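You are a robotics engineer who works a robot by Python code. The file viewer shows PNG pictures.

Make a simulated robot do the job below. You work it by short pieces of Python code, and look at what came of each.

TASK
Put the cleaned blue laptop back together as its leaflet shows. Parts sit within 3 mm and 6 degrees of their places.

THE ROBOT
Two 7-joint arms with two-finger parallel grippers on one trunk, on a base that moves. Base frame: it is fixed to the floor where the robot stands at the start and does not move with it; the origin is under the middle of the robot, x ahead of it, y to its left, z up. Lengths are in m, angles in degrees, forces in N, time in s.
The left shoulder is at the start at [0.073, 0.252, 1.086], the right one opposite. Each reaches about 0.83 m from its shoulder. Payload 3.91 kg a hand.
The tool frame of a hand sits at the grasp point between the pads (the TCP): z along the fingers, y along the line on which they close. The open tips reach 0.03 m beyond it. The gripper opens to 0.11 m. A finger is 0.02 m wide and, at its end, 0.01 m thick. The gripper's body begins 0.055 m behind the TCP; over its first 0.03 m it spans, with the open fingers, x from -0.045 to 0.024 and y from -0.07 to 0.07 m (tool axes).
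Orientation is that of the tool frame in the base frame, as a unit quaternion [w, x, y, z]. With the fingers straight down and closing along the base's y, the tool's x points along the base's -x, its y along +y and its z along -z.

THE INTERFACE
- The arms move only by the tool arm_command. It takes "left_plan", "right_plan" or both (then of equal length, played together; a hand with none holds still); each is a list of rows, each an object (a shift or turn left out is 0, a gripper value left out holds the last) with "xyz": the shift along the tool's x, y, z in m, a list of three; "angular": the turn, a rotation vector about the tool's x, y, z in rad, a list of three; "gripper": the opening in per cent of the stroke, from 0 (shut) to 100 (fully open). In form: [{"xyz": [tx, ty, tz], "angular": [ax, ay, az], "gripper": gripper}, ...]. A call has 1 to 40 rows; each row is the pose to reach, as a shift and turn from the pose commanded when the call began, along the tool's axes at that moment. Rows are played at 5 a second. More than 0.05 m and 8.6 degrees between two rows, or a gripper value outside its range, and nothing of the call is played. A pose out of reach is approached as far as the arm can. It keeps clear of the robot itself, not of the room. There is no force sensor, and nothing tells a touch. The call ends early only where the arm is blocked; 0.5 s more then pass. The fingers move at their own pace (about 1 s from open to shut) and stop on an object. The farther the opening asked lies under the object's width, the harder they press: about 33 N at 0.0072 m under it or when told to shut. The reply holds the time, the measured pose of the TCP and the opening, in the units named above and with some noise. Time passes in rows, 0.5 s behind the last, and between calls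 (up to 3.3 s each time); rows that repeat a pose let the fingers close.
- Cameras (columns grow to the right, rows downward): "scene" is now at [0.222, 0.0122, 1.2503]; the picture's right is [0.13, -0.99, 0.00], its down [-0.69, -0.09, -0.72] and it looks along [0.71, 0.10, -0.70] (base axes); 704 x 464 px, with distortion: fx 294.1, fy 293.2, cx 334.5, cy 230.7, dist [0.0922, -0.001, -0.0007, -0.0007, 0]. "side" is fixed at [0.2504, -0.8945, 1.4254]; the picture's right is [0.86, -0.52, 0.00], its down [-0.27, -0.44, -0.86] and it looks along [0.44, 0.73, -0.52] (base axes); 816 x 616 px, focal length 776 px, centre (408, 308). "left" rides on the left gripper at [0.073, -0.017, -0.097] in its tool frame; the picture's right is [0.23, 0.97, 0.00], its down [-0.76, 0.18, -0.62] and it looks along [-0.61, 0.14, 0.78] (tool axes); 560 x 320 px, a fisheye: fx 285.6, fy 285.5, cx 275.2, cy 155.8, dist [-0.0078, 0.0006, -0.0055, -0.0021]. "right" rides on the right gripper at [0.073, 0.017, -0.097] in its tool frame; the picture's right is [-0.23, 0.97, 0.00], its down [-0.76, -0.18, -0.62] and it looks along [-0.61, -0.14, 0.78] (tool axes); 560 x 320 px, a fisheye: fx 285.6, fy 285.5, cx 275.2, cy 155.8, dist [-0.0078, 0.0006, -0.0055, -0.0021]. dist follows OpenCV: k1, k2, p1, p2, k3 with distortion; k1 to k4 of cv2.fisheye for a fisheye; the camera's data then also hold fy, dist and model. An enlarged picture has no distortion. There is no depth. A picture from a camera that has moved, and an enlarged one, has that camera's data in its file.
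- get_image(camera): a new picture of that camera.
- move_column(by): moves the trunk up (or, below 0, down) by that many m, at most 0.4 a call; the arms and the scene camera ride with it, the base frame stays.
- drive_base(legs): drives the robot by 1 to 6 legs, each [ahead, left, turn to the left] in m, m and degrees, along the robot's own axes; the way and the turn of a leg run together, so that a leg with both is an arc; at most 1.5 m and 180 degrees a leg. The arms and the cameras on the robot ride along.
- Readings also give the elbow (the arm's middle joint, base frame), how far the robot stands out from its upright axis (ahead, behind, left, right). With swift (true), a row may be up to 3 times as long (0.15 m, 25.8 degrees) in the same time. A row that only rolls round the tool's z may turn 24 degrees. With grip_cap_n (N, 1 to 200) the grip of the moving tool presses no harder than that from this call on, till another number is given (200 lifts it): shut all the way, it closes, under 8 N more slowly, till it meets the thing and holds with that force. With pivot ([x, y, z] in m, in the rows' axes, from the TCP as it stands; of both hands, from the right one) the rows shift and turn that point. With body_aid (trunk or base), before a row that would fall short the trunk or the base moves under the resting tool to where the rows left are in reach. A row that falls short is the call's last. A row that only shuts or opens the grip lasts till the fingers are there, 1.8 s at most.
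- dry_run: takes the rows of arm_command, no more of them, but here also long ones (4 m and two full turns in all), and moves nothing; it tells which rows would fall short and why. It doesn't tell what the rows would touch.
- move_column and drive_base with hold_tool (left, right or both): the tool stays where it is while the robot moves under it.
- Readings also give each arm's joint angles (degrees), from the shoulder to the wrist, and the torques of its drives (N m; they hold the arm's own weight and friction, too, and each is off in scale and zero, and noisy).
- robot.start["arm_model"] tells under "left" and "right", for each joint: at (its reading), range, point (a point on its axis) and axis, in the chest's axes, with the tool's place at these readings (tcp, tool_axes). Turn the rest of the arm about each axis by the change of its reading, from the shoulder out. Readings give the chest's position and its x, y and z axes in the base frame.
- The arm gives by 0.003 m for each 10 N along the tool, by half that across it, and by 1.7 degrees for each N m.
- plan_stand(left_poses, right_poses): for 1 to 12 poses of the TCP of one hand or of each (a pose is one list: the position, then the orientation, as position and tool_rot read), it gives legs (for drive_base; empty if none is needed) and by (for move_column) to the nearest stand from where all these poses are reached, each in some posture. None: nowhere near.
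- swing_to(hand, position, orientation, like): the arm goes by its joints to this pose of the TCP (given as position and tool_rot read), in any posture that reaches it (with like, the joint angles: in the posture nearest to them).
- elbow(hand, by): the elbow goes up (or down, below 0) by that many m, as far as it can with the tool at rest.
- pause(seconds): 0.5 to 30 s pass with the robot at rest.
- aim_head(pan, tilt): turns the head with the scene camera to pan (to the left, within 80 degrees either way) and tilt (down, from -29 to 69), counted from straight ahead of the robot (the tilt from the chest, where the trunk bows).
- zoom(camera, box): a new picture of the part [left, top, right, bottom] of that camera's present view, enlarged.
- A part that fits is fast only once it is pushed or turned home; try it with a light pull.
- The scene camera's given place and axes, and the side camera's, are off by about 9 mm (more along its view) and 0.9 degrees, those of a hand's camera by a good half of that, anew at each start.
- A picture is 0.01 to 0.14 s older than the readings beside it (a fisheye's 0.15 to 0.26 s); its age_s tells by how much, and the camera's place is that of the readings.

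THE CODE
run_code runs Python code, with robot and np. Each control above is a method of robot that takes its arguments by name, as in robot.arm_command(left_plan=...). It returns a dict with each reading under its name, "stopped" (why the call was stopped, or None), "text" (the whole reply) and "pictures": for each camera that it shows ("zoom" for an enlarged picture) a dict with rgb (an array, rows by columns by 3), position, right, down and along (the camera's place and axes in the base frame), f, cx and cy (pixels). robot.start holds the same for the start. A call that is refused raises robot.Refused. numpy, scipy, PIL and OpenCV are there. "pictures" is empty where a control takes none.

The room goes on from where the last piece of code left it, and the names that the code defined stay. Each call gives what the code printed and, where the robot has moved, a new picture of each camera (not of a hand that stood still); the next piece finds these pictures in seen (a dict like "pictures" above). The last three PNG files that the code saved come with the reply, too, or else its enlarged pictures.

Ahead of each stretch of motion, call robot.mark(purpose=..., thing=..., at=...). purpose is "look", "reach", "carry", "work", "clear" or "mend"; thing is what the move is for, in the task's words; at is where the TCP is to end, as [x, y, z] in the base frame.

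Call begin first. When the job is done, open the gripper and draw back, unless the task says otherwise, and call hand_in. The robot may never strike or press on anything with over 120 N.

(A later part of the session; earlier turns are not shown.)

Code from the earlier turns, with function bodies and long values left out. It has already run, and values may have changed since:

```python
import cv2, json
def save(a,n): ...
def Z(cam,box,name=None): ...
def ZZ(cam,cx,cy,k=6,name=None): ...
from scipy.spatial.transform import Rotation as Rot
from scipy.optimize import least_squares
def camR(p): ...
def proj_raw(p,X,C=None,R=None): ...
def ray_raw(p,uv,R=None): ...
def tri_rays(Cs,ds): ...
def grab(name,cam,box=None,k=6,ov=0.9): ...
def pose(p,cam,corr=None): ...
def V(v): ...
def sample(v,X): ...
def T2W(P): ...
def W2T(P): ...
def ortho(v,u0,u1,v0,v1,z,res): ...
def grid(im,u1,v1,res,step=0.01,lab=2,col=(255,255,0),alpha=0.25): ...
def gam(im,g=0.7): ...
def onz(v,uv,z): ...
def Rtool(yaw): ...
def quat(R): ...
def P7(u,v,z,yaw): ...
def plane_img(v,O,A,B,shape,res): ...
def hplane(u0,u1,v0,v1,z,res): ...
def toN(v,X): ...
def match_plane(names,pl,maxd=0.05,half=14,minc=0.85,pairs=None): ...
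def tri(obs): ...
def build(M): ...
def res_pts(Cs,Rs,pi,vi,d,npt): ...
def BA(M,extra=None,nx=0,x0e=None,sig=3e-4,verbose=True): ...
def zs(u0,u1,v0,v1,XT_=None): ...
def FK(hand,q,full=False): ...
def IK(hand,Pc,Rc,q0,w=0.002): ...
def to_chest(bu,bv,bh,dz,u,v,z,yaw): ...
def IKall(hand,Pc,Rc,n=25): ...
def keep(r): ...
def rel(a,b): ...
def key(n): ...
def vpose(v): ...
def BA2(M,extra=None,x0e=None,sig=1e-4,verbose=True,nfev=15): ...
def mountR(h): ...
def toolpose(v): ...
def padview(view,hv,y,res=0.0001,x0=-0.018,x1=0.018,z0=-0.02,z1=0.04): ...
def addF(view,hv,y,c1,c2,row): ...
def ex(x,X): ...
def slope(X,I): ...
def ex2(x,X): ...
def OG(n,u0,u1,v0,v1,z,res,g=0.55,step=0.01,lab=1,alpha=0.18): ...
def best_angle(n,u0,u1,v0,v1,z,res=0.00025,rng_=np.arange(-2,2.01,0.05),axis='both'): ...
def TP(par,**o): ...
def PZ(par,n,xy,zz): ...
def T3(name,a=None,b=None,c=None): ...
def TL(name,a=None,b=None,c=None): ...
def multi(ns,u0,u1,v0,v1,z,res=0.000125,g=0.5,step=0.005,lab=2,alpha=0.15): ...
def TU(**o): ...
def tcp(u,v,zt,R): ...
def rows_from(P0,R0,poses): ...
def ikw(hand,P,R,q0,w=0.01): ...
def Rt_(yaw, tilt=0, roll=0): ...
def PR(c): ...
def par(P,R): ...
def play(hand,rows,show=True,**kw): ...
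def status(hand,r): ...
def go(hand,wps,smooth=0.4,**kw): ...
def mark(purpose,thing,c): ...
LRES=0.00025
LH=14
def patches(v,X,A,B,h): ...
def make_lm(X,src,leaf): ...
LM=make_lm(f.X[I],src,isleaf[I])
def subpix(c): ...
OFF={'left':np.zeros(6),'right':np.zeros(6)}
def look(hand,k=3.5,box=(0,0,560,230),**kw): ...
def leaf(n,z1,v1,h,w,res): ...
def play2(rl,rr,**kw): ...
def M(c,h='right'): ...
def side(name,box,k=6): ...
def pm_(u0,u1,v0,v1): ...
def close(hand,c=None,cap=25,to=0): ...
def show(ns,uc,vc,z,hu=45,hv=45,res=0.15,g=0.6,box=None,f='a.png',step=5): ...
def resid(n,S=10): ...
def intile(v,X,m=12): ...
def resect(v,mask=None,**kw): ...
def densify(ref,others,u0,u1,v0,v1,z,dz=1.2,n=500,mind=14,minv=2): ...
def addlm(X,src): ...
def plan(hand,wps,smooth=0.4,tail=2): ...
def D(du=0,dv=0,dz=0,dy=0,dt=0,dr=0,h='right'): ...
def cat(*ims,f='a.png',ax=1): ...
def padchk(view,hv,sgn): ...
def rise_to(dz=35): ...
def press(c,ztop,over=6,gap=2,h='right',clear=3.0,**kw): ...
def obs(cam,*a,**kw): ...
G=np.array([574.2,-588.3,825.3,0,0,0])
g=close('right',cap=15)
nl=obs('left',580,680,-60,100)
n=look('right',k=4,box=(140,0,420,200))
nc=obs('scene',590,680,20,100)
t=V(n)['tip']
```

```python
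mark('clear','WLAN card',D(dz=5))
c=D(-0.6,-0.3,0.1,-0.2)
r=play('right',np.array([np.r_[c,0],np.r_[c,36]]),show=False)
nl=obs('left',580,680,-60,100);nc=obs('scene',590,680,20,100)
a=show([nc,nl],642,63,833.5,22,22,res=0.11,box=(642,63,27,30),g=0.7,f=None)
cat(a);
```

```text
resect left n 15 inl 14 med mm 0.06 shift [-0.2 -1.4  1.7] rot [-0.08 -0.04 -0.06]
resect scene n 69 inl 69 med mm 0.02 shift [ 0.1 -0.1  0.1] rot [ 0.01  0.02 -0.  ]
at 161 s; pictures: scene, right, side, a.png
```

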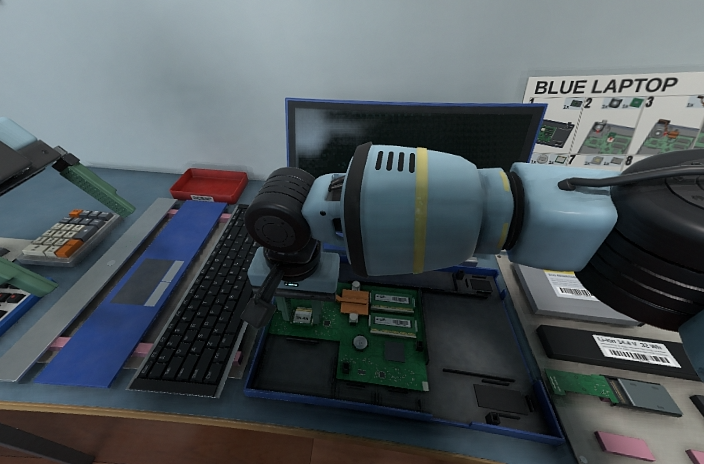

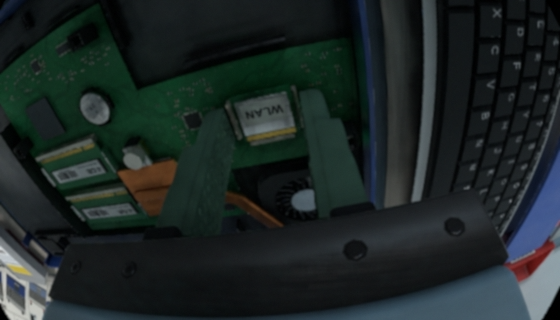

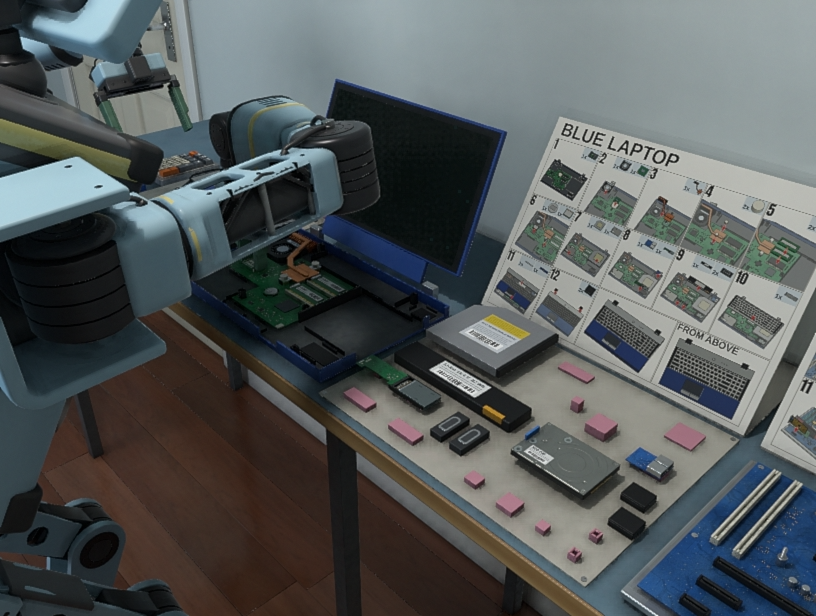

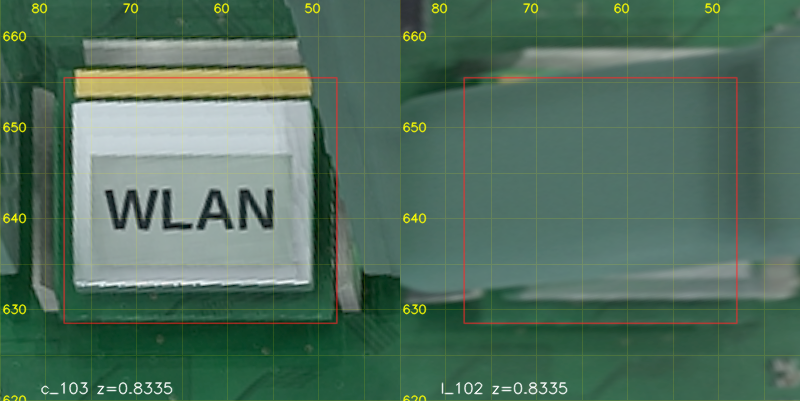

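```python
OFF['right']=np.array([-0.4,0.9,1.9,0,0,0])
mark('work','WLAN card',[642.3,63,836,0])
r=press([642.3,63,0,0],836.4)
n1=look('right',k=4,box=(140,0,420,200))
OFF['right']=np.array([-0.5,0.9,2.0,0,0,0])
mark('mend','coin cell',[611.8,-29.9,835,-10])
r=go('right',[(M([642,62,851,0]),None,60),(M([611.8,-29.9,850,10]),None,130),(M([611.8,-29.9,837,10]),None,40),(M([611.8,-29.9,833.2,10]),None,12),(M([611.8,-29.9,833.2,-10]),None,12),('wait',0.1),(M([611.8,-29.9,850,-10]),24,40)],smooth=0.3)
n=look('right',k=4,box=(140,0,560,200));nl=obs('left',580,680,-60,100);nc=obs('scene',590,680,20,100)
cat(show([n],611.8,-29.9,834.8,18,18,res=0.1,box=(611.8,-29.9,20,20),f=None),show([nc,nl,n],642,63,833.4,22,22,res=0.12,box=(642,63,27,30),g=0.7,f=None));
```

```text
t 164.2 right cmd [642.7  62.1 828.9   0.    0.    0. ] read-cmd [ 0.9 -1.4  4.8 -0.1  0.1  0. ] gap 0.1 q [123.  -2. -99.  84.  93. -82.  85.] tq [15.1  1.1  3.9 -0.4  0.2  0.7 -0.4]
resect right n 70 inl 70 med mm 0.03 shift [-1.   1.4 -0.1] rot [0.01 0.04 0.02]
r_104 vis [642.46  62.58 836.03  -0.15   0.08   0.01] vis-cmd [-0.24  0.48  7.13 -0.15  0.08  0.01]
t 167.9 right cmd [612.3 -30.8 848.  -10.    0.    0. ] read-cmd [1.2 0.6 0.3 0.1 0.1 0. ] gap 23.6 q [ 127.   15. -100.  106.   93.  -81.  100.] tq [20.4  1.   8.6 -0.9  0.3  0.1 -0.4]
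resect right n 160 inl 156 med mm 0.04 shift [ 0.2  1.3 -0.4] rot [-0.1  -0.14 -0.08]
r_105 vis [612.22 -30.72 849.27  -9.85   0.14   0.04] vis-cmd [-0.08  0.08  1.27  0.15  0.14  0.04]
resect left n 19 inl 16 med mm 0.07 shift [-0.2 -1.6  1.8] rot [-0.07 -0.03 -0.06]
resect scene n 48 inl 47 med mm 0.02 shift [ 0.1 -0.   0.1] rot [-0.01  0.02  0.  ]
at 168 s; pictures: scene, right, side, a.png
```

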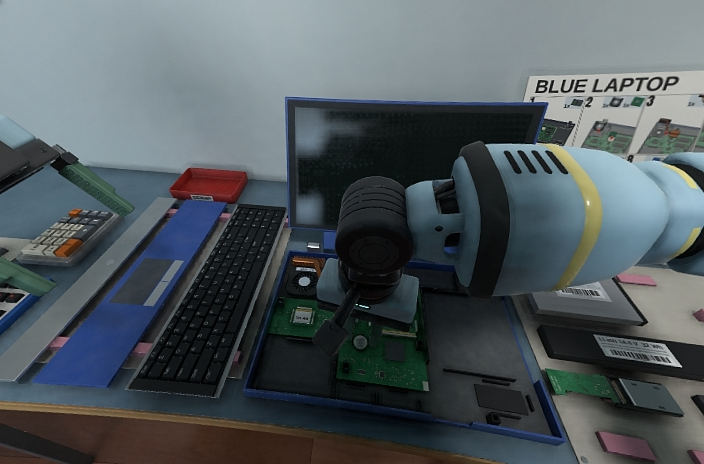

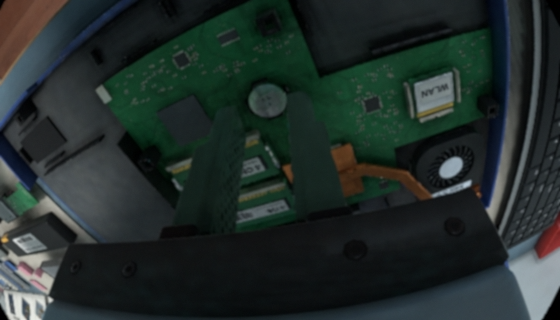

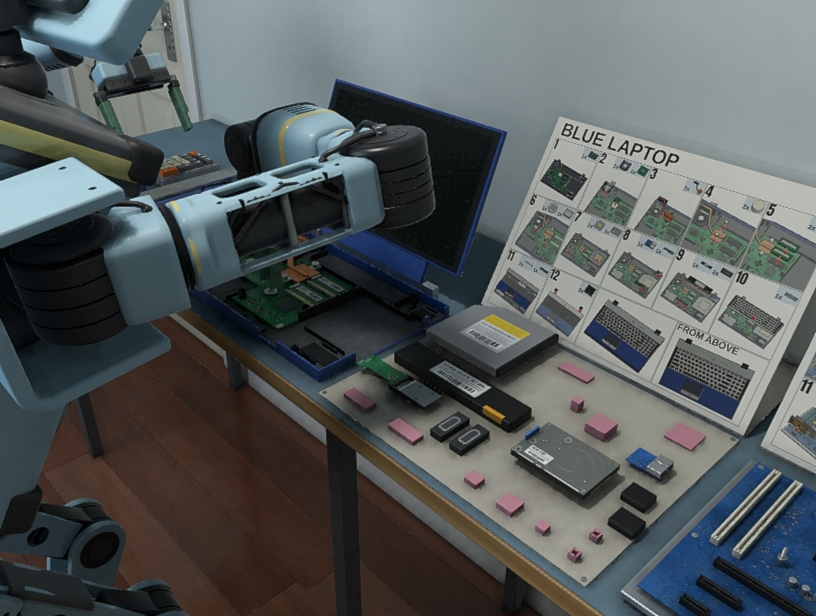

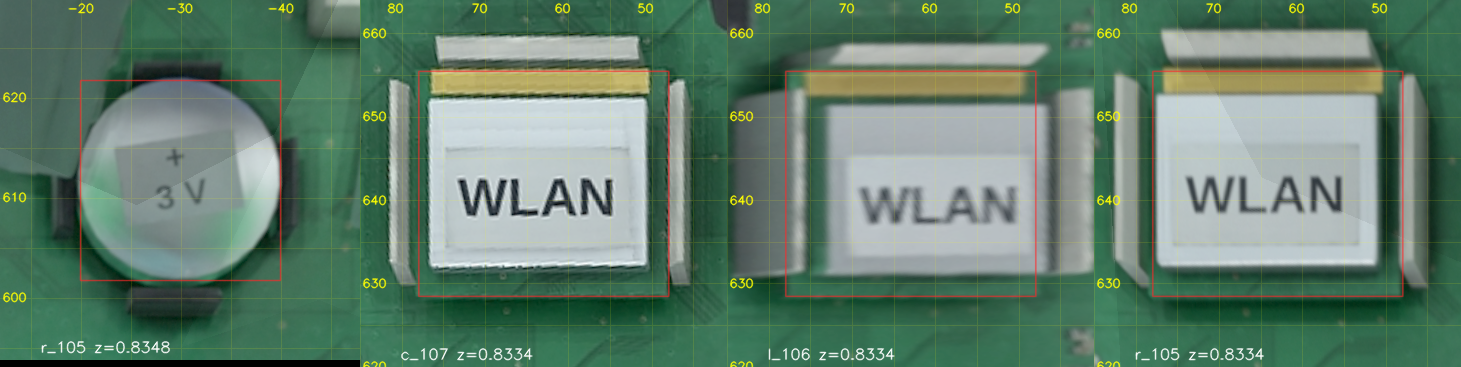

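```python
r=go('right',[(M([611.8,-29.9,840,10]),0,40),(M([611.8,-29.9,837,10]),None,40),(M([611.8,-29.9,833.2,10]),None,12),(M([611.8,-29.9,833.2,-10]),None,12),('wait',0.1),(M([611.8,-29.9,850,-10]),24,40)],smooth=0.3)
n=look('right',k=4,box=(140,0,560,200))
a=show([n],611.8,-29.9,834.8,18,18,res=0.1,box=(611.8,-29.9,20,20),f=None)
b=show(['r_1','right1','scene0'],755,-358,852.4,75,80,res=0.27,step=10,f=None)
c=show(['scene1','side1'],655,-195,826.5,90,85,res=0.2,step=10,f=None)
cat(b,c,ax=0);save(a,'b.png')
```

```text
t 170.8 right cmd [611.9 -30.  848.7 -10.2  -0.1  -0. ] read-cmd [ 0.8 -1.2 -1.8 -0.1  0.1  0.3] gap 24.5 q [127.  14. -99. 106.  93. -81. 100.] tq [19.9  1.8  8.6 -0.8  0.3  0.2 -0.3]
resect right n 168 inl 164 med mm 0.04 shift [0.1 0.7 1.4] rot [-0.03 -0.09 -0.07]
r_108 vis [610.48 -29.71 850.1  -10.3   -0.06   0.18] vis-cmd [-1.4   0.26  1.37 -0.15  0.08  0.22]
at 171 s; pictures: scene, side, a.png, b.png
```

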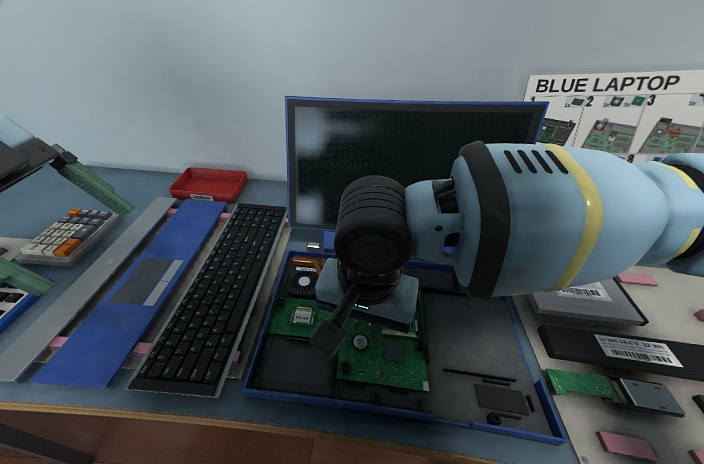

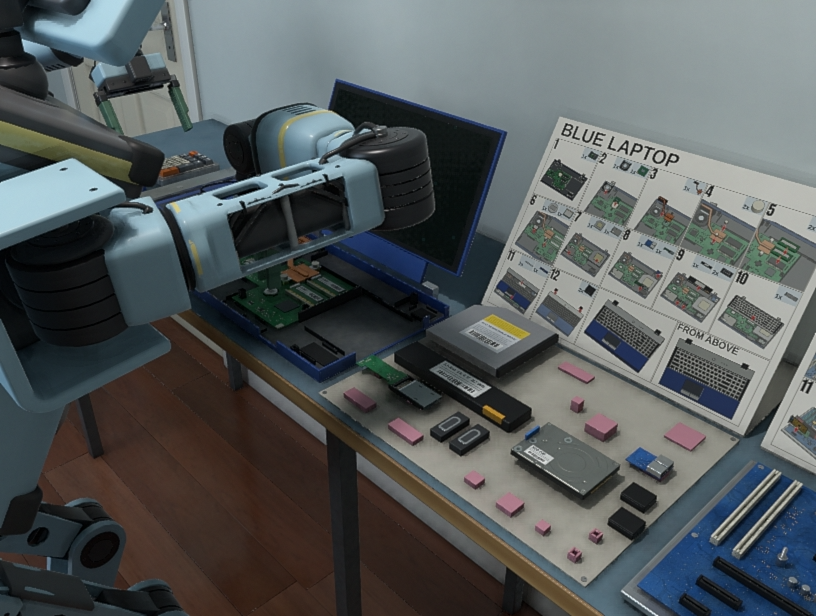

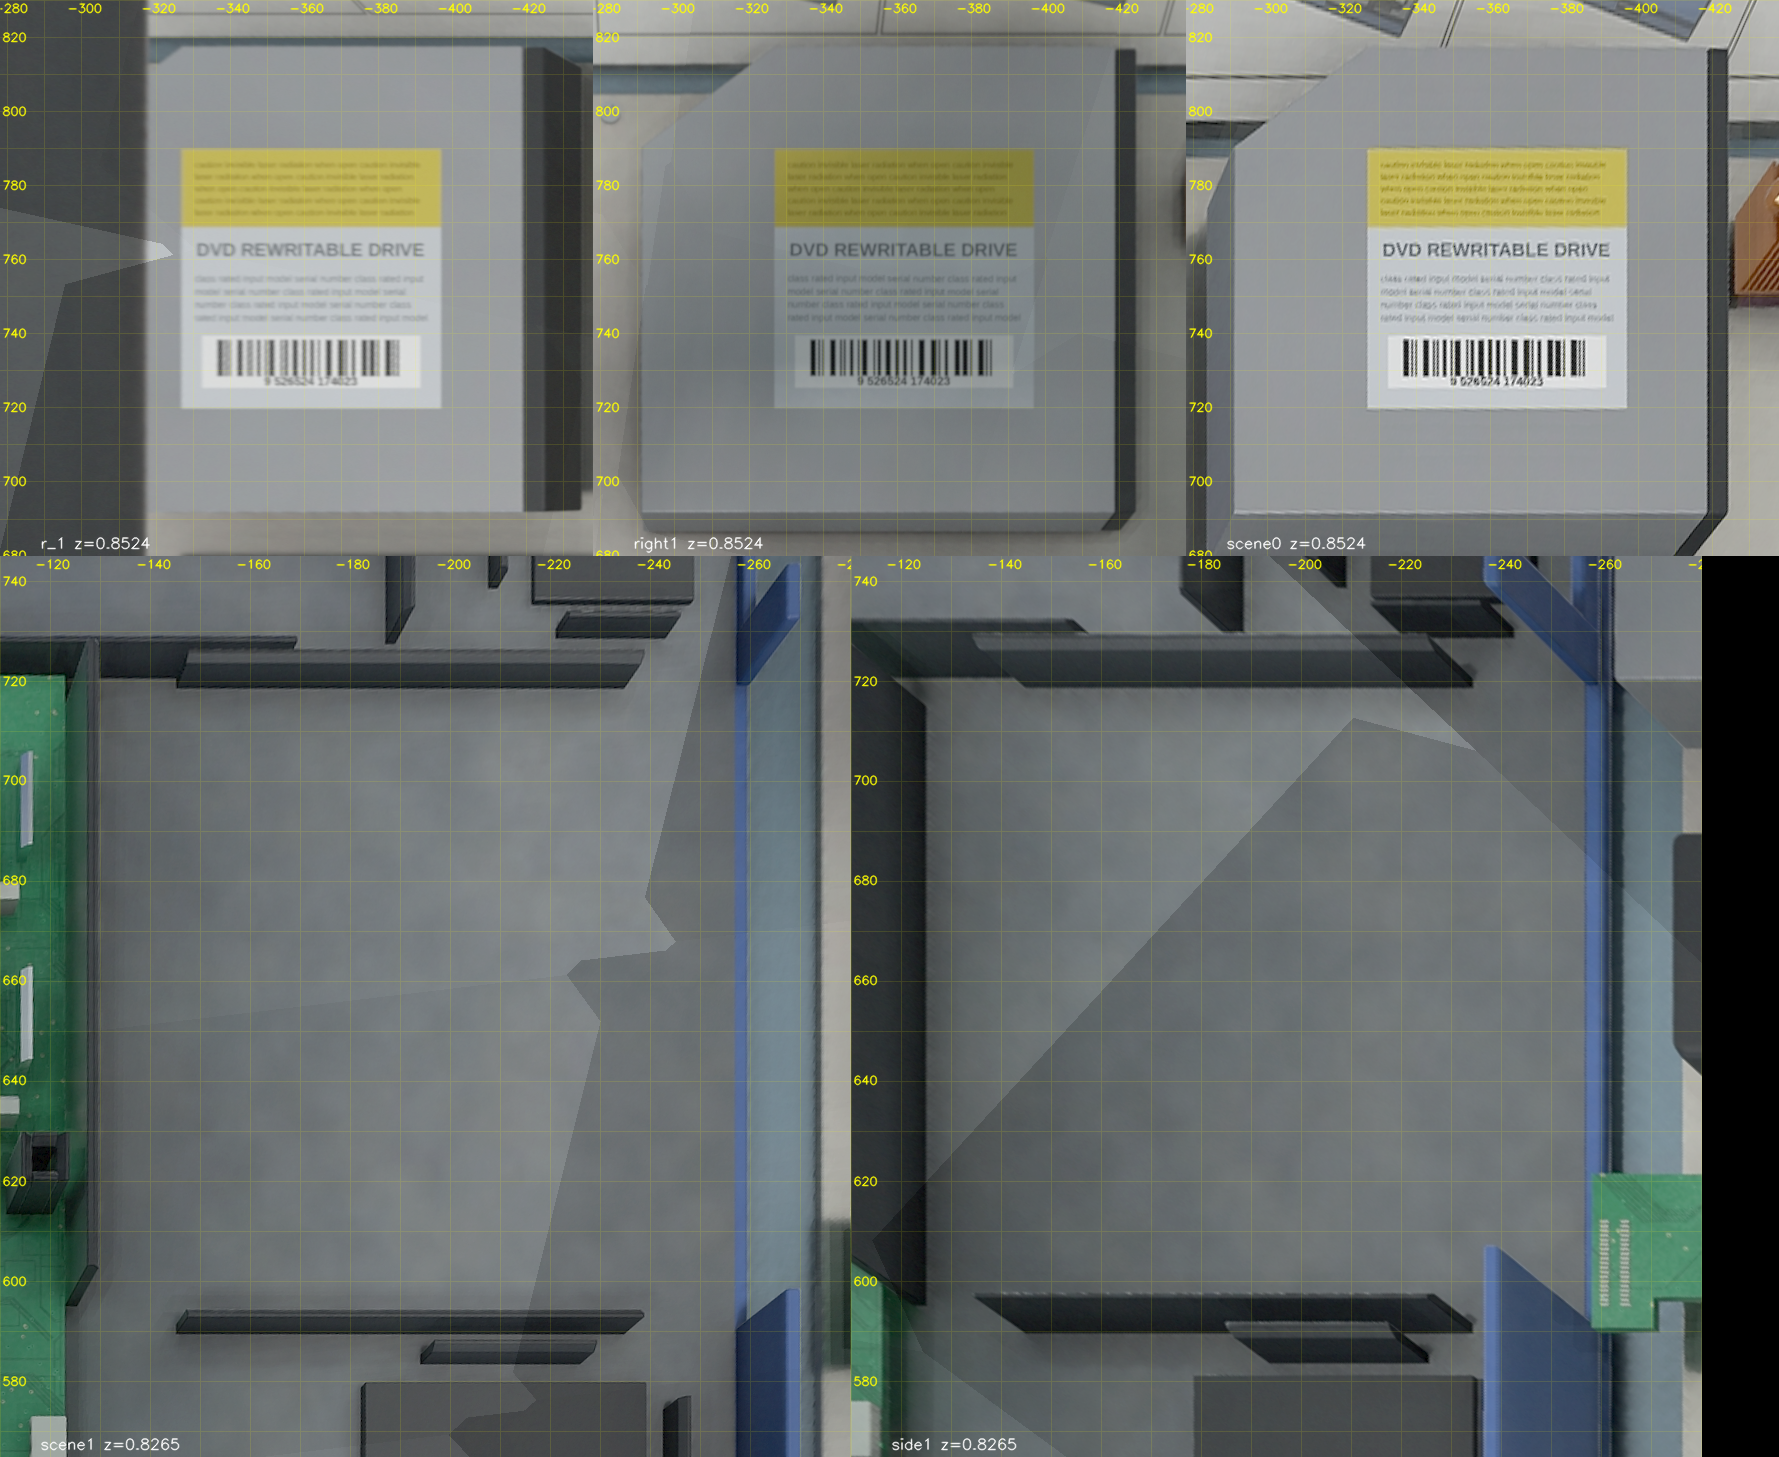

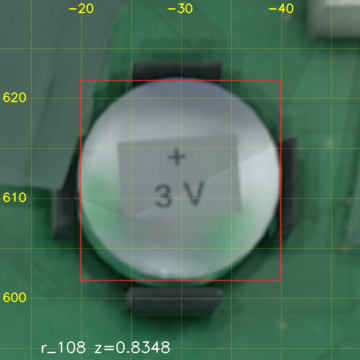

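```python
OFF['right']=np.array([-0.3,0.2,2.2,0,0,0])
GD=np.array([742.5,-301.9,843.0,102,0,0])
mark('reach','DVD drive',GD)
r=go('right',[(M([615,-40,885,0]),40,90),(M([700,-265,900,92]),110,200),(M([741,-296,885,102]),110,90),(M([741,-296,859,102]),110,40)],grip_cap_n=200)
n=look('right',k=4);ns=obs('side',690,820,-340,-280,z=855);nc=obs('scene',680,830,-400,-270,z=855)
cat(show([n,nc],750,-320,852.4,75,50,res=0.25,step=10,f=None,box=(754.8,-357.75,126,133.5)),gam(V(ns)['base']['rgb'][180:420,380:620].repeat(2,0).repeat(2,1),0.7));
```

```text
t 175.7 right cmd [ 741.3 -296.2  856.8  102.     0.     0. ] read-cmd [-0.4 -0.3  0.1 -0.2 -0.2 -0. ] gap 109.6 q [124.  46. -97.  92.  92. -86. -56.] tq [21.4  0.5  8.7 -0.4  0.3  0.1 -0.3]
resect right n 70 inl 69 med mm 0.04 shift [-0.4 -0.6  1.2] rot [ 0.05  0.   -0.08]
r_109 vis [ 740.37 -296.43  858.39  101.83   -0.06   -0.03] vis-cmd [-0.93 -0.23  1.59 -0.17 -0.06 -0.03]
resect scene n 38 inl 38 med mm 0.03 shift [-0.1 -0.   0. ] rot [ 0. -0.  0.]
at 176 s; pictures: scene, right, side, a.png
```

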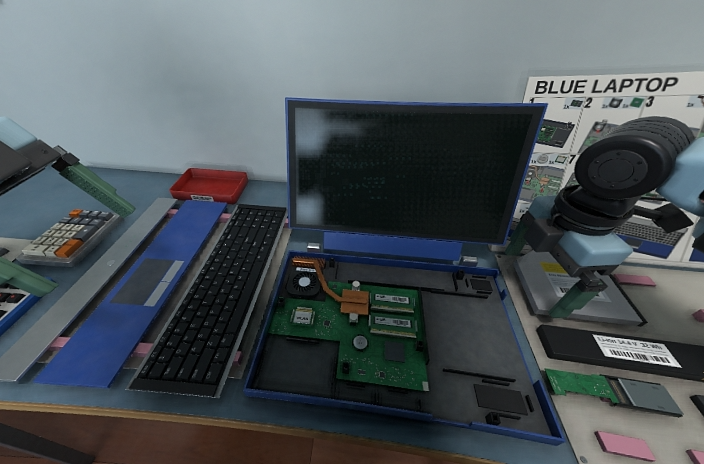

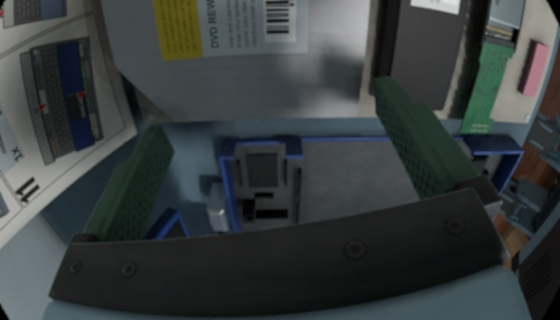

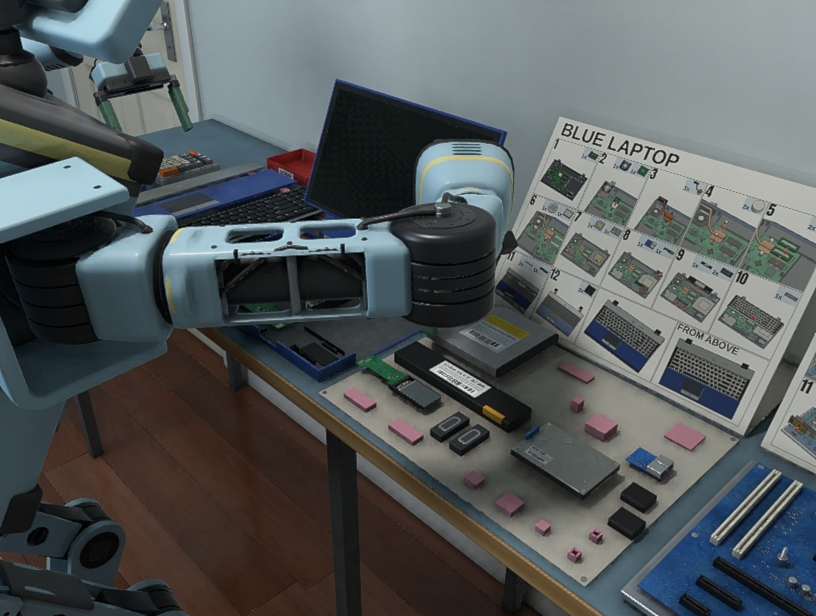

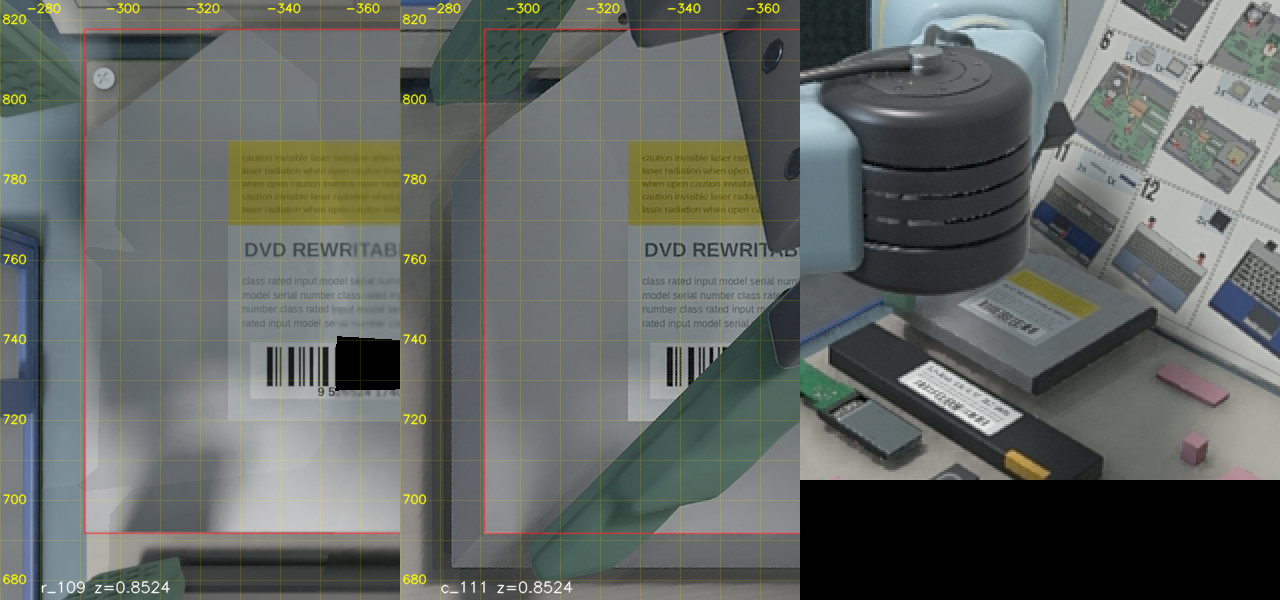

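```python
OFF['right'][3:]=[-0.17,0,0]
r=go('right',[(M([740.4,-296.4,848,102]),110,20)],tail=1)
n=look('right',k=4,box=(0,0,560,160))
if OFF['right'][2]<3.0:
    OFF['right'][3:]=[-0.17,0,0]
    r=go('right',[(M([740.6,-297,843,102]),110,20),(M(GD),110,15)],tail=1)
    n=look('right',k=4,box=(0,0,560,160))
    if OFF['right'][2]<3.0:
        g=close('right',cap=200)
        n=look('right',k=4,box=(0,0,560,160));nc=obs('scene',680,830,-400,-270,z=855)
show([n,nc],750,-320,852.4,75,50,res=0.22,step=10,box=(754.8,-357.75,126,133.5));
```

```text
t 177.2 right cmd [ 741.3 -296.2  846.4  102.2    0.     0. ] read-cmd [-0.8  0.8 -0.5 -0.4 -0.  -0. ] gap 109.6 q [123.  46. -97.  92.  91. -85. -56.] tq [21.1  0.9  8.7 -0.3  0.2  0.1 -0.4]
resect right n 66 inl 65 med mm 0.06 shift [ 1.1  0.4 -0. ] rot [0.01 0.06 0.01]
r_112 vis [ 740.21 -296.24  848.26  101.86   -0.01    0.01] vis-cmd [-1.12 -0.07  1.85 -0.31 -0.01  0.01]
t 178.9 right cmd [ 743.6 -301.8  841.1  102.2    0.     0. ] read-cmd [-0.6 -0.  -1.2 -0.4 -0.  -0. ] gap 109.6 q [122.  46. -97.  92.  91. -84. -57.] tq [21.1  1.1  8.9 -0.3  0.2  0.1 -0.4]
resect right n 90 inl 88 med mm 0.05 shift [ 0.2  0.2 -1. ] rot [ 0.03 -0.09  0.03]
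r_113 vis [ 742.88 -301.42  842.16  101.85    0.      0.03] vis-cmd [-0.74  0.41  1.01 -0.32  0.    0.03]
t 179.9 right cmd [ 743.6 -301.8  841.1  102.2    0.     0. ] read-cmd [-0.2 -0.1 -1.2  0.  -0.1  0.1] gap 106.7 q [122.  46. -97.  92.  91. -84. -57.] tq [21.   1.   8.7 -0.2  0.2  0.2 -0.4]
resect right n 90 inl 73 med mm 0.12 shift [-2.4  0.3  0.7] rot [ 0.16 -0.4   0.01]
r_114 vis [ 742.45 -301.37  842.08  102.16    0.02    0.36] vis-cmd [-1.17  0.45  0.93 -0.01  0.02  0.36]
resect scene n 32 inl 29 med mm 0.03 shift [-1.  -0.2 -0.4] rot [-0.03  0.    0.04]
at 180 s; pictures: scene, right, side, a.png
```

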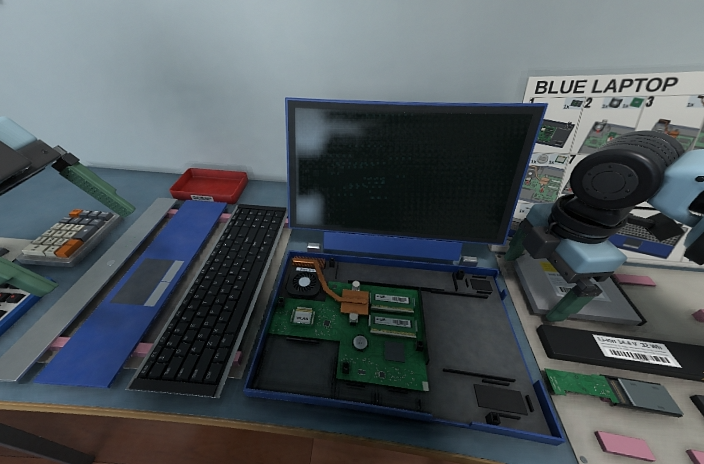

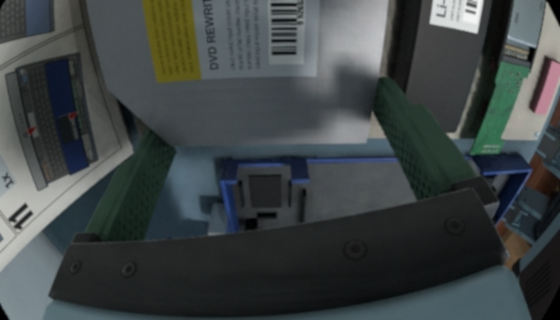

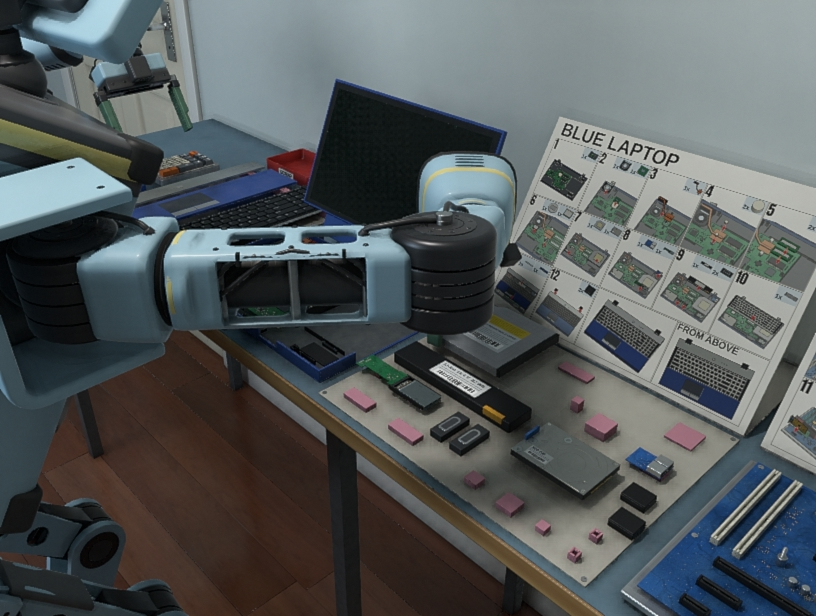

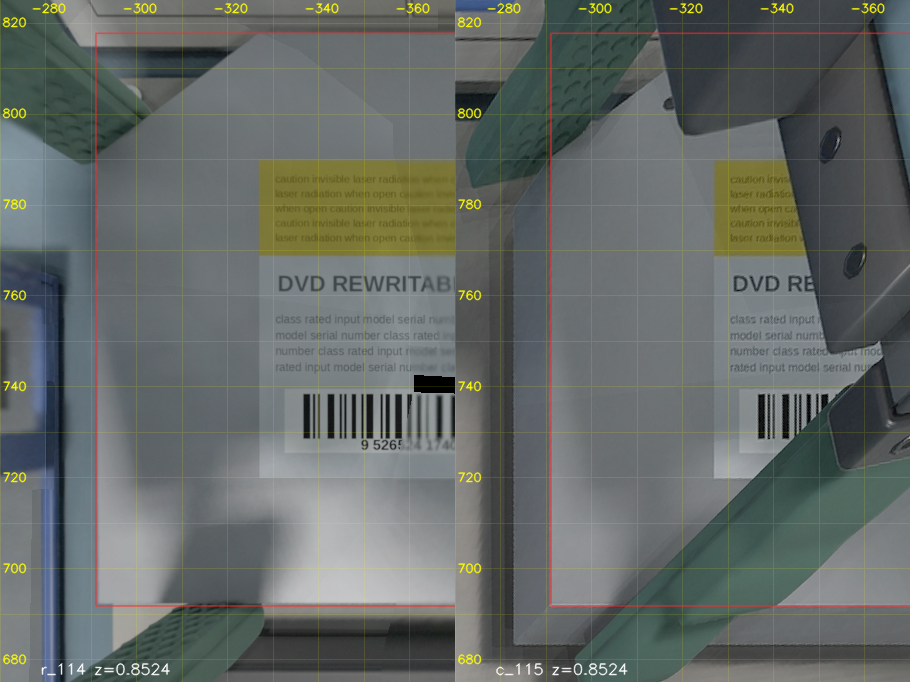

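```python
def objpose(n,mask,Tg,S=24,verbose=True,sig=(3,0.006),L=None):
    # Tg=(R,t): guess of the part's motion since it was mapped. Returns the measured (R,t).
    L=LM if L is None else L
    v=V(n);C,R=vpose(v);Rg,tg=Tg;w=dict(v);C0,R0=Rg.T@(C-tg),Rg.T@R;w['fix']=(C0,R0);x=np.zeros(6);cen=L['X'][mask].mean(0)
    def cam(x): Q=Rot.from_rotvec(x[:3]).as_matrix();return cen+Q@(C0-cen)+x[3:],Q@R0
    for it,s_ in enumerate((S,8,4)):
        I=np.where(mask&intile(w,L['X']))[0]
        if len(I)<4: print('part not in tiles');return None
        Cc,Rc=w['fix'];Pn=patches(w,L['X'][I],L['A'][I],L['B'][I],LH+s_);Xs=[];ds=[]
        for i,p in zip(I,Pn):
            o=subpix(cv2.matchTemplate(p,L['P'][i],cv2.TM_CCOEFF_NORMED))
            if o is None or o[1]<0.75: continue
            d=(o[0]-s_)*LRES;q=(L['X'][i]+d[0]*L['B'][i]+d[1]*L['A'][i]-Cc)@Rc;Xs.append(L['X'][i]);ds.append(q/np.linalg.norm(q))
        if len(Xs)<4: print('too few',len(Xs));return None
        Xs=np.array(Xs);ds=np.array(ds)
        def g(x,sg):
            Cc,Rc=cam(x);e=np.cross(Xs-Cc,ds@Rc.T);g.e=np.linalg.norm(e,axis=1);r=g.e/sg;ww=np.sqrt(np.log1p(r*r)/(r*r+1e-12))
            return np.r_[(e/sg*ww[:,None]).ravel(),x[:3]/np.radians(sig[0]),x[3:]/sig[1]]
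        for sg in ((0.002,0.0006,0.0002) if it==0 else (0.00012,)): x=least_squares(g,x,args=(sg,),x_scale=0.001).x
        w['fix']=cam(x)
    g(x,1);Cc,Rc=w['fix'];Ro=R@Rc.T;to=C-Ro@Cc
    if verbose: print('part in',n,'n',len(Xs),'inl',(g.e<0.0003).sum(),'med',round(np.median(g.e)*1000,2),'rot(u,v,z)',np.degrees(W2T(Rot.from_matrix(Ro).as_rotvec())).round(2))
    return Ro,to
def mv(T,p): return (W2T(T2W(np.array(p,float)/1000)@T[0].T+T[1])*1000).round(1)
def shiftT(du,dv,dz): return np.eye(3),T2W(np.array([du,dv,dz])/1000)
mDVD=pm_(700,812,-415,-300)&(np.abs(LM['X'][:,2]-0.8524)<0.001);LM['on']&=~pm_(685,822,-428,-288);print(mDVD.sum())
DC=[[691.8,-291,852.4],[691.8,-424.5,852.4],[817.8,-424.5,852.4],[790,-291,852.4]]
mark('carry','DVD drive',[642.7,-148.9,835,102])
r=go('right',[(D(dz=10),None,15)])
n=look('right',k=4,box=(0,0,560,200));ns=obs('side',690,820,-425,-300,z=860)
T=objpose(ns,mDVD,shiftT(0,0,9));print(mv(T,DC))
T=objpose(n,mDVD,shiftT(0,0,9));print(mv(T,DC))
save(gam(V(ns)['tiles'][0]['rgb'],0.7),'a.png')
```

```text
136
t 181.6 right cmd [ 743.6 -301.8  851.1  102.2    0.     0. ] read-cmd [ 1.8 -0.  -0.8  0.   0.1  0.1] gap 106.7 q [123.  46. -96.  91.  92. -85. -58.] tq [22.1  1.3  9.2 -0.6  0.2  0.1 -0.4]
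resect right n 46 inl 45 med mm 0.05 shift [ 0.4 -0.2  0.4] rot [ 0.09  0.11 -0.04]
r_116 vis [ 743.92 -301.83  852.53  102.25    0.2     0.01] vis-cmd [0.31 0.   1.38 0.08 0.2  0.01]
part in s_117 n 97 inl 96 med 0.04 rot(u,v,z) [0.18 0.02 0.01]
[[ 693.6 -291.3  862.5]
 [ 693.6 -424.8  862.1]
 [ 819.6 -424.7  862. ]
 [ 791.8 -291.3  862.5]]
part in r_116 n 106 inl 106 med 0.05 rot(u,v,z) [ 0.3  -0.18  0.02]
[[ 693.4 -291.4  862.5]
 [ 693.5 -424.9  861.8]
 [ 819.5 -424.9  862.2]
 [ 791.6 -291.4  862.8]]
at 182 s; pictures: scene, right, side, a.png
```

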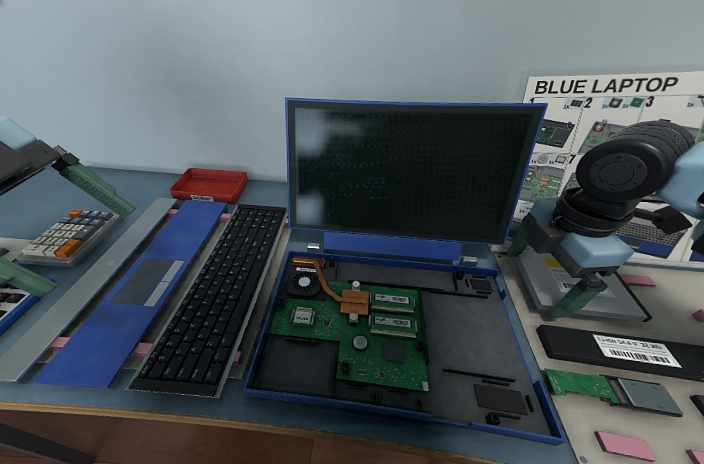

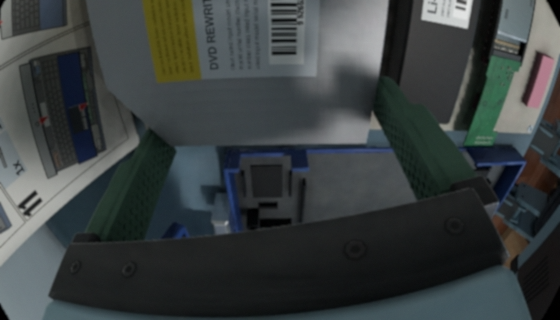

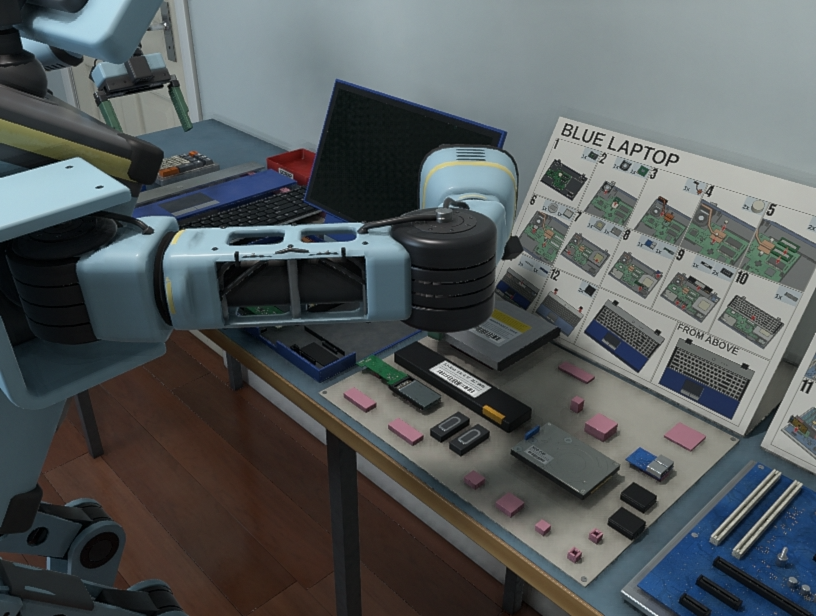

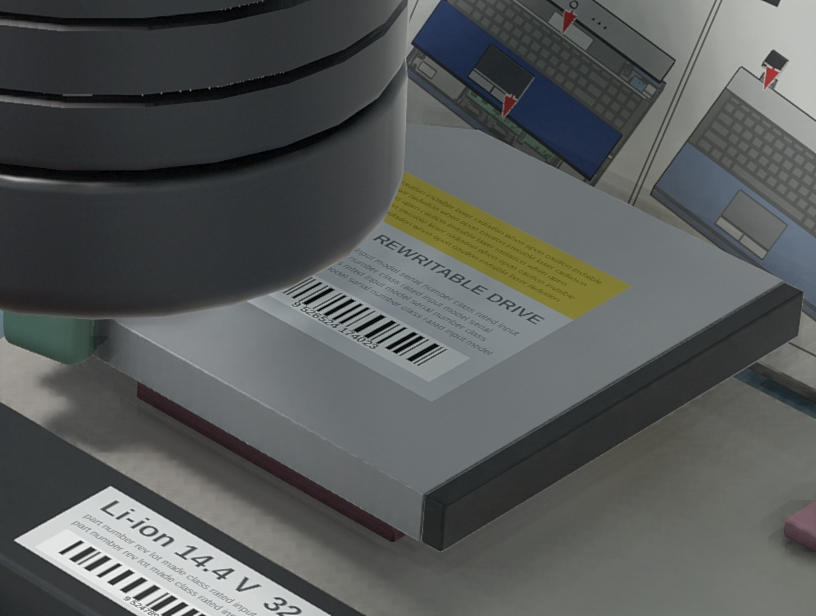

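```python
OFF['right']=np.array([-0.4,0.3,1.8,0,0.1,0])
r=go('right',[(M([738,-301.8,874,102.2]),None,50),(M([660,-290,878,102.2]),None,110),(M([643,-170,876,102.2]),None,130),(M([642.4,-148.8,866,102.2]),None,60),(M([642.4,-148.8,851,102.2]),None,30)],smooth=0.6)
n=look('right',k=4,box=(0,0,560,200));nc=obs('scene',560,720,-280,-60,z=850);nl=obs('left',580,720,-140,100)
t=V(n)['tip'];Tg=shiftT(t[0]-50.4-691.8,t[1]+10.4+291,t[2]+10-852.4)
for q in (n,nc):
    T=objpose(q,mDVD,Tg)
    if T: print(mv(T,DC))
show([nc],640,-200,861,85,85,res=0.25,step=10,box=(655,-204.65,126,133.5));
```

```text
t 185.7 right cmd [ 642.8 -149.1  849.2  102.2   -0.1    0. ] read-cmd [ 0.3  0.7 -1.4 -0.   0.2  0.1] gap 106.7 q [124.  34. -97. 112.  90. -84. -25.] tq [20.3  1.   9.1 -0.6  0.2 -0.  -0.4]
resect right n 10 inl 10 med mm 0.04 shift [-0.7  0.9  1.3] rot [0.04 0.   0.03]
r_118 vis [ 641.93 -148.49  850.7   102.21    0.11    0.02] vis-cmd [-0.87  0.61  1.5   0.01  0.21  0.02]
resect scene n 48 inl 47 med mm 0.02 shift [-0.1 -0.1  0. ] rot [ 0.01 -0.01  0.  ]
resect left n 22 inl 18 med mm 0.08 shift [-0.1 -1.5  1.4] rot [-0.13 -0.01 -0.04]
part in r_118 n 81 inl 81 med 0.05 rot(u,v,z) [ 0.2  -0.17 -0.03]
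[[ 591.4 -138.   860.6]
 [ 591.4 -271.5  860.1]
 [ 717.4 -271.6  860.5]
 [ 689.6 -138.1  860.9]]
part in c_119 n 15 inl 13 med 0.03 rot(u,v,z) [-0.05  0.28 -0.25]
[[ 592.6 -138.7  858.9]
 [ 592.  -272.2  859. ]
 [ 718.  -272.8  858.4]
 [ 690.8 -139.2  858.4]]
at 186 s; pictures: scene, right, side, a.png
```

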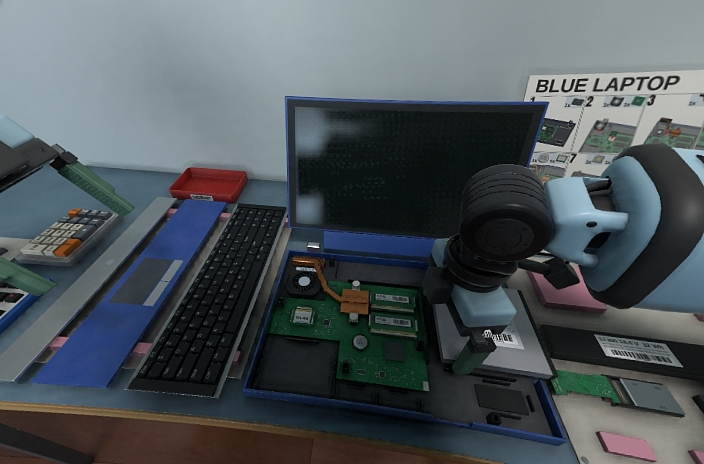

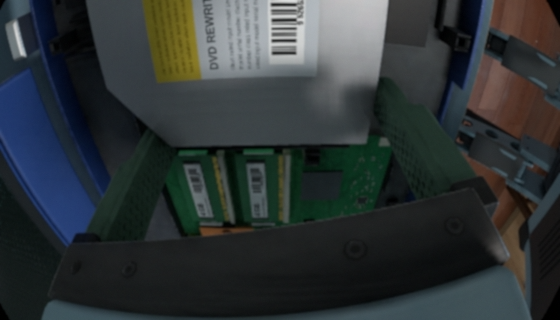

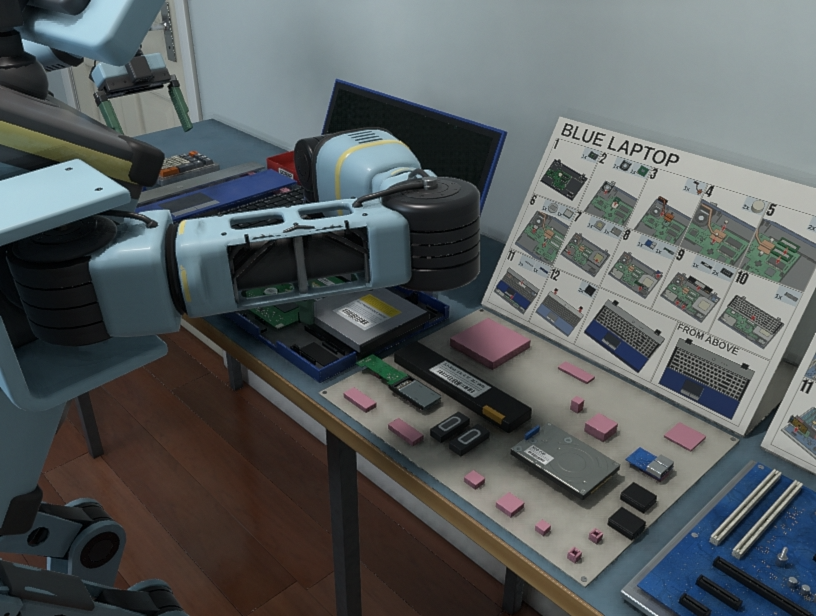

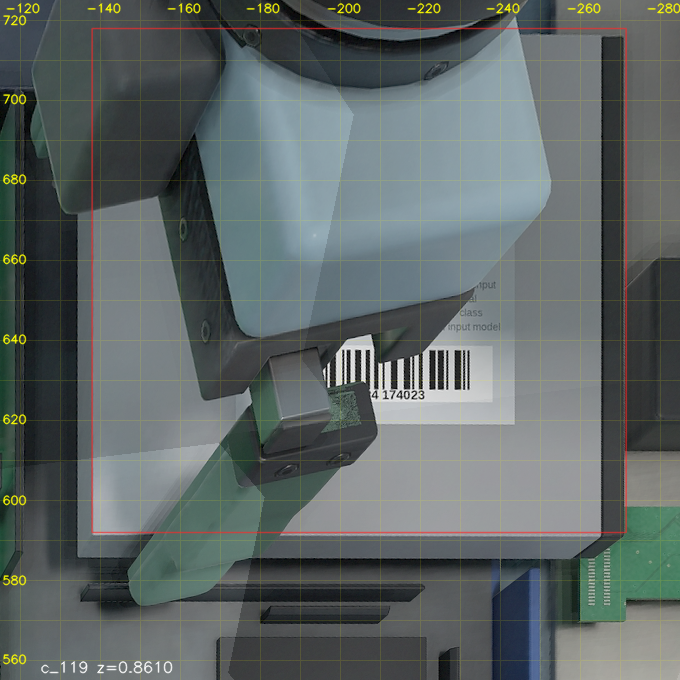

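```python
r=go('right',[(D(0.4,-0.1,-4),None,15),(D(0.4,-0.1,-15.2),None,12)])
n=look('right',k=4,box=(0,0,560,200));ns=obs('side',570,720,-280,-120,z=845)
t=V(n)['tip'];Tg=shiftT(t[0]-50.4-691.8,t[1]+10.4+291,t[2]+10-852.4)
for q in (n,ns):
    T=objpose(q,mDVD,Tg)
    if T: print(mv(T,DC))
p=ZZ('side',370,330,4.5);save(gam(p['rgb'],0.7),'a.png')
```

```text
t 188.0 right cmd [ 643.2 -149.2  834.   102.2   -0.1    0. ] read-cmd [ 0.7 -0.   0.3 -0.   0.2  0.1] gap 106.7 q [122.  34. -98. 112.  89. -83. -25.] tq [20.6  0.8  9.  -0.2  0.2  0.  -0.3]
resect right n 6 inl 6 med mm 0.02 shift [-0.9 -0.4  1.2] rot [ 0.01  0.02 -0.  ]
r_121 vis [ 642.85 -149.62  836.02  102.2     0.04   -0.09] vis-cmd [-0.35 -0.42  2.02  0.    0.14 -0.09]
part in r_121 n 79 inl 79 med 0.05 rot(u,v,z) [ 0.15 -0.07 -0.05]
[[ 592.4 -139.2  846. ]
 [ 592.3 -272.7  845.6]
 [ 718.3 -272.8  845.8]
 [ 690.6 -139.2  846.1]]
part in s_122 n 90 inl 90 med 0.05 rot(u,v,z) [ 0.32  0.07 -0.04]
[[ 592.1 -139.2  846.2]
 [ 592.  -272.7  845.5]
 [ 718.  -272.8  845.3]
 [ 690.3 -139.3  846.1]]
at 188 s; pictures: scene, right, side, a.png
```

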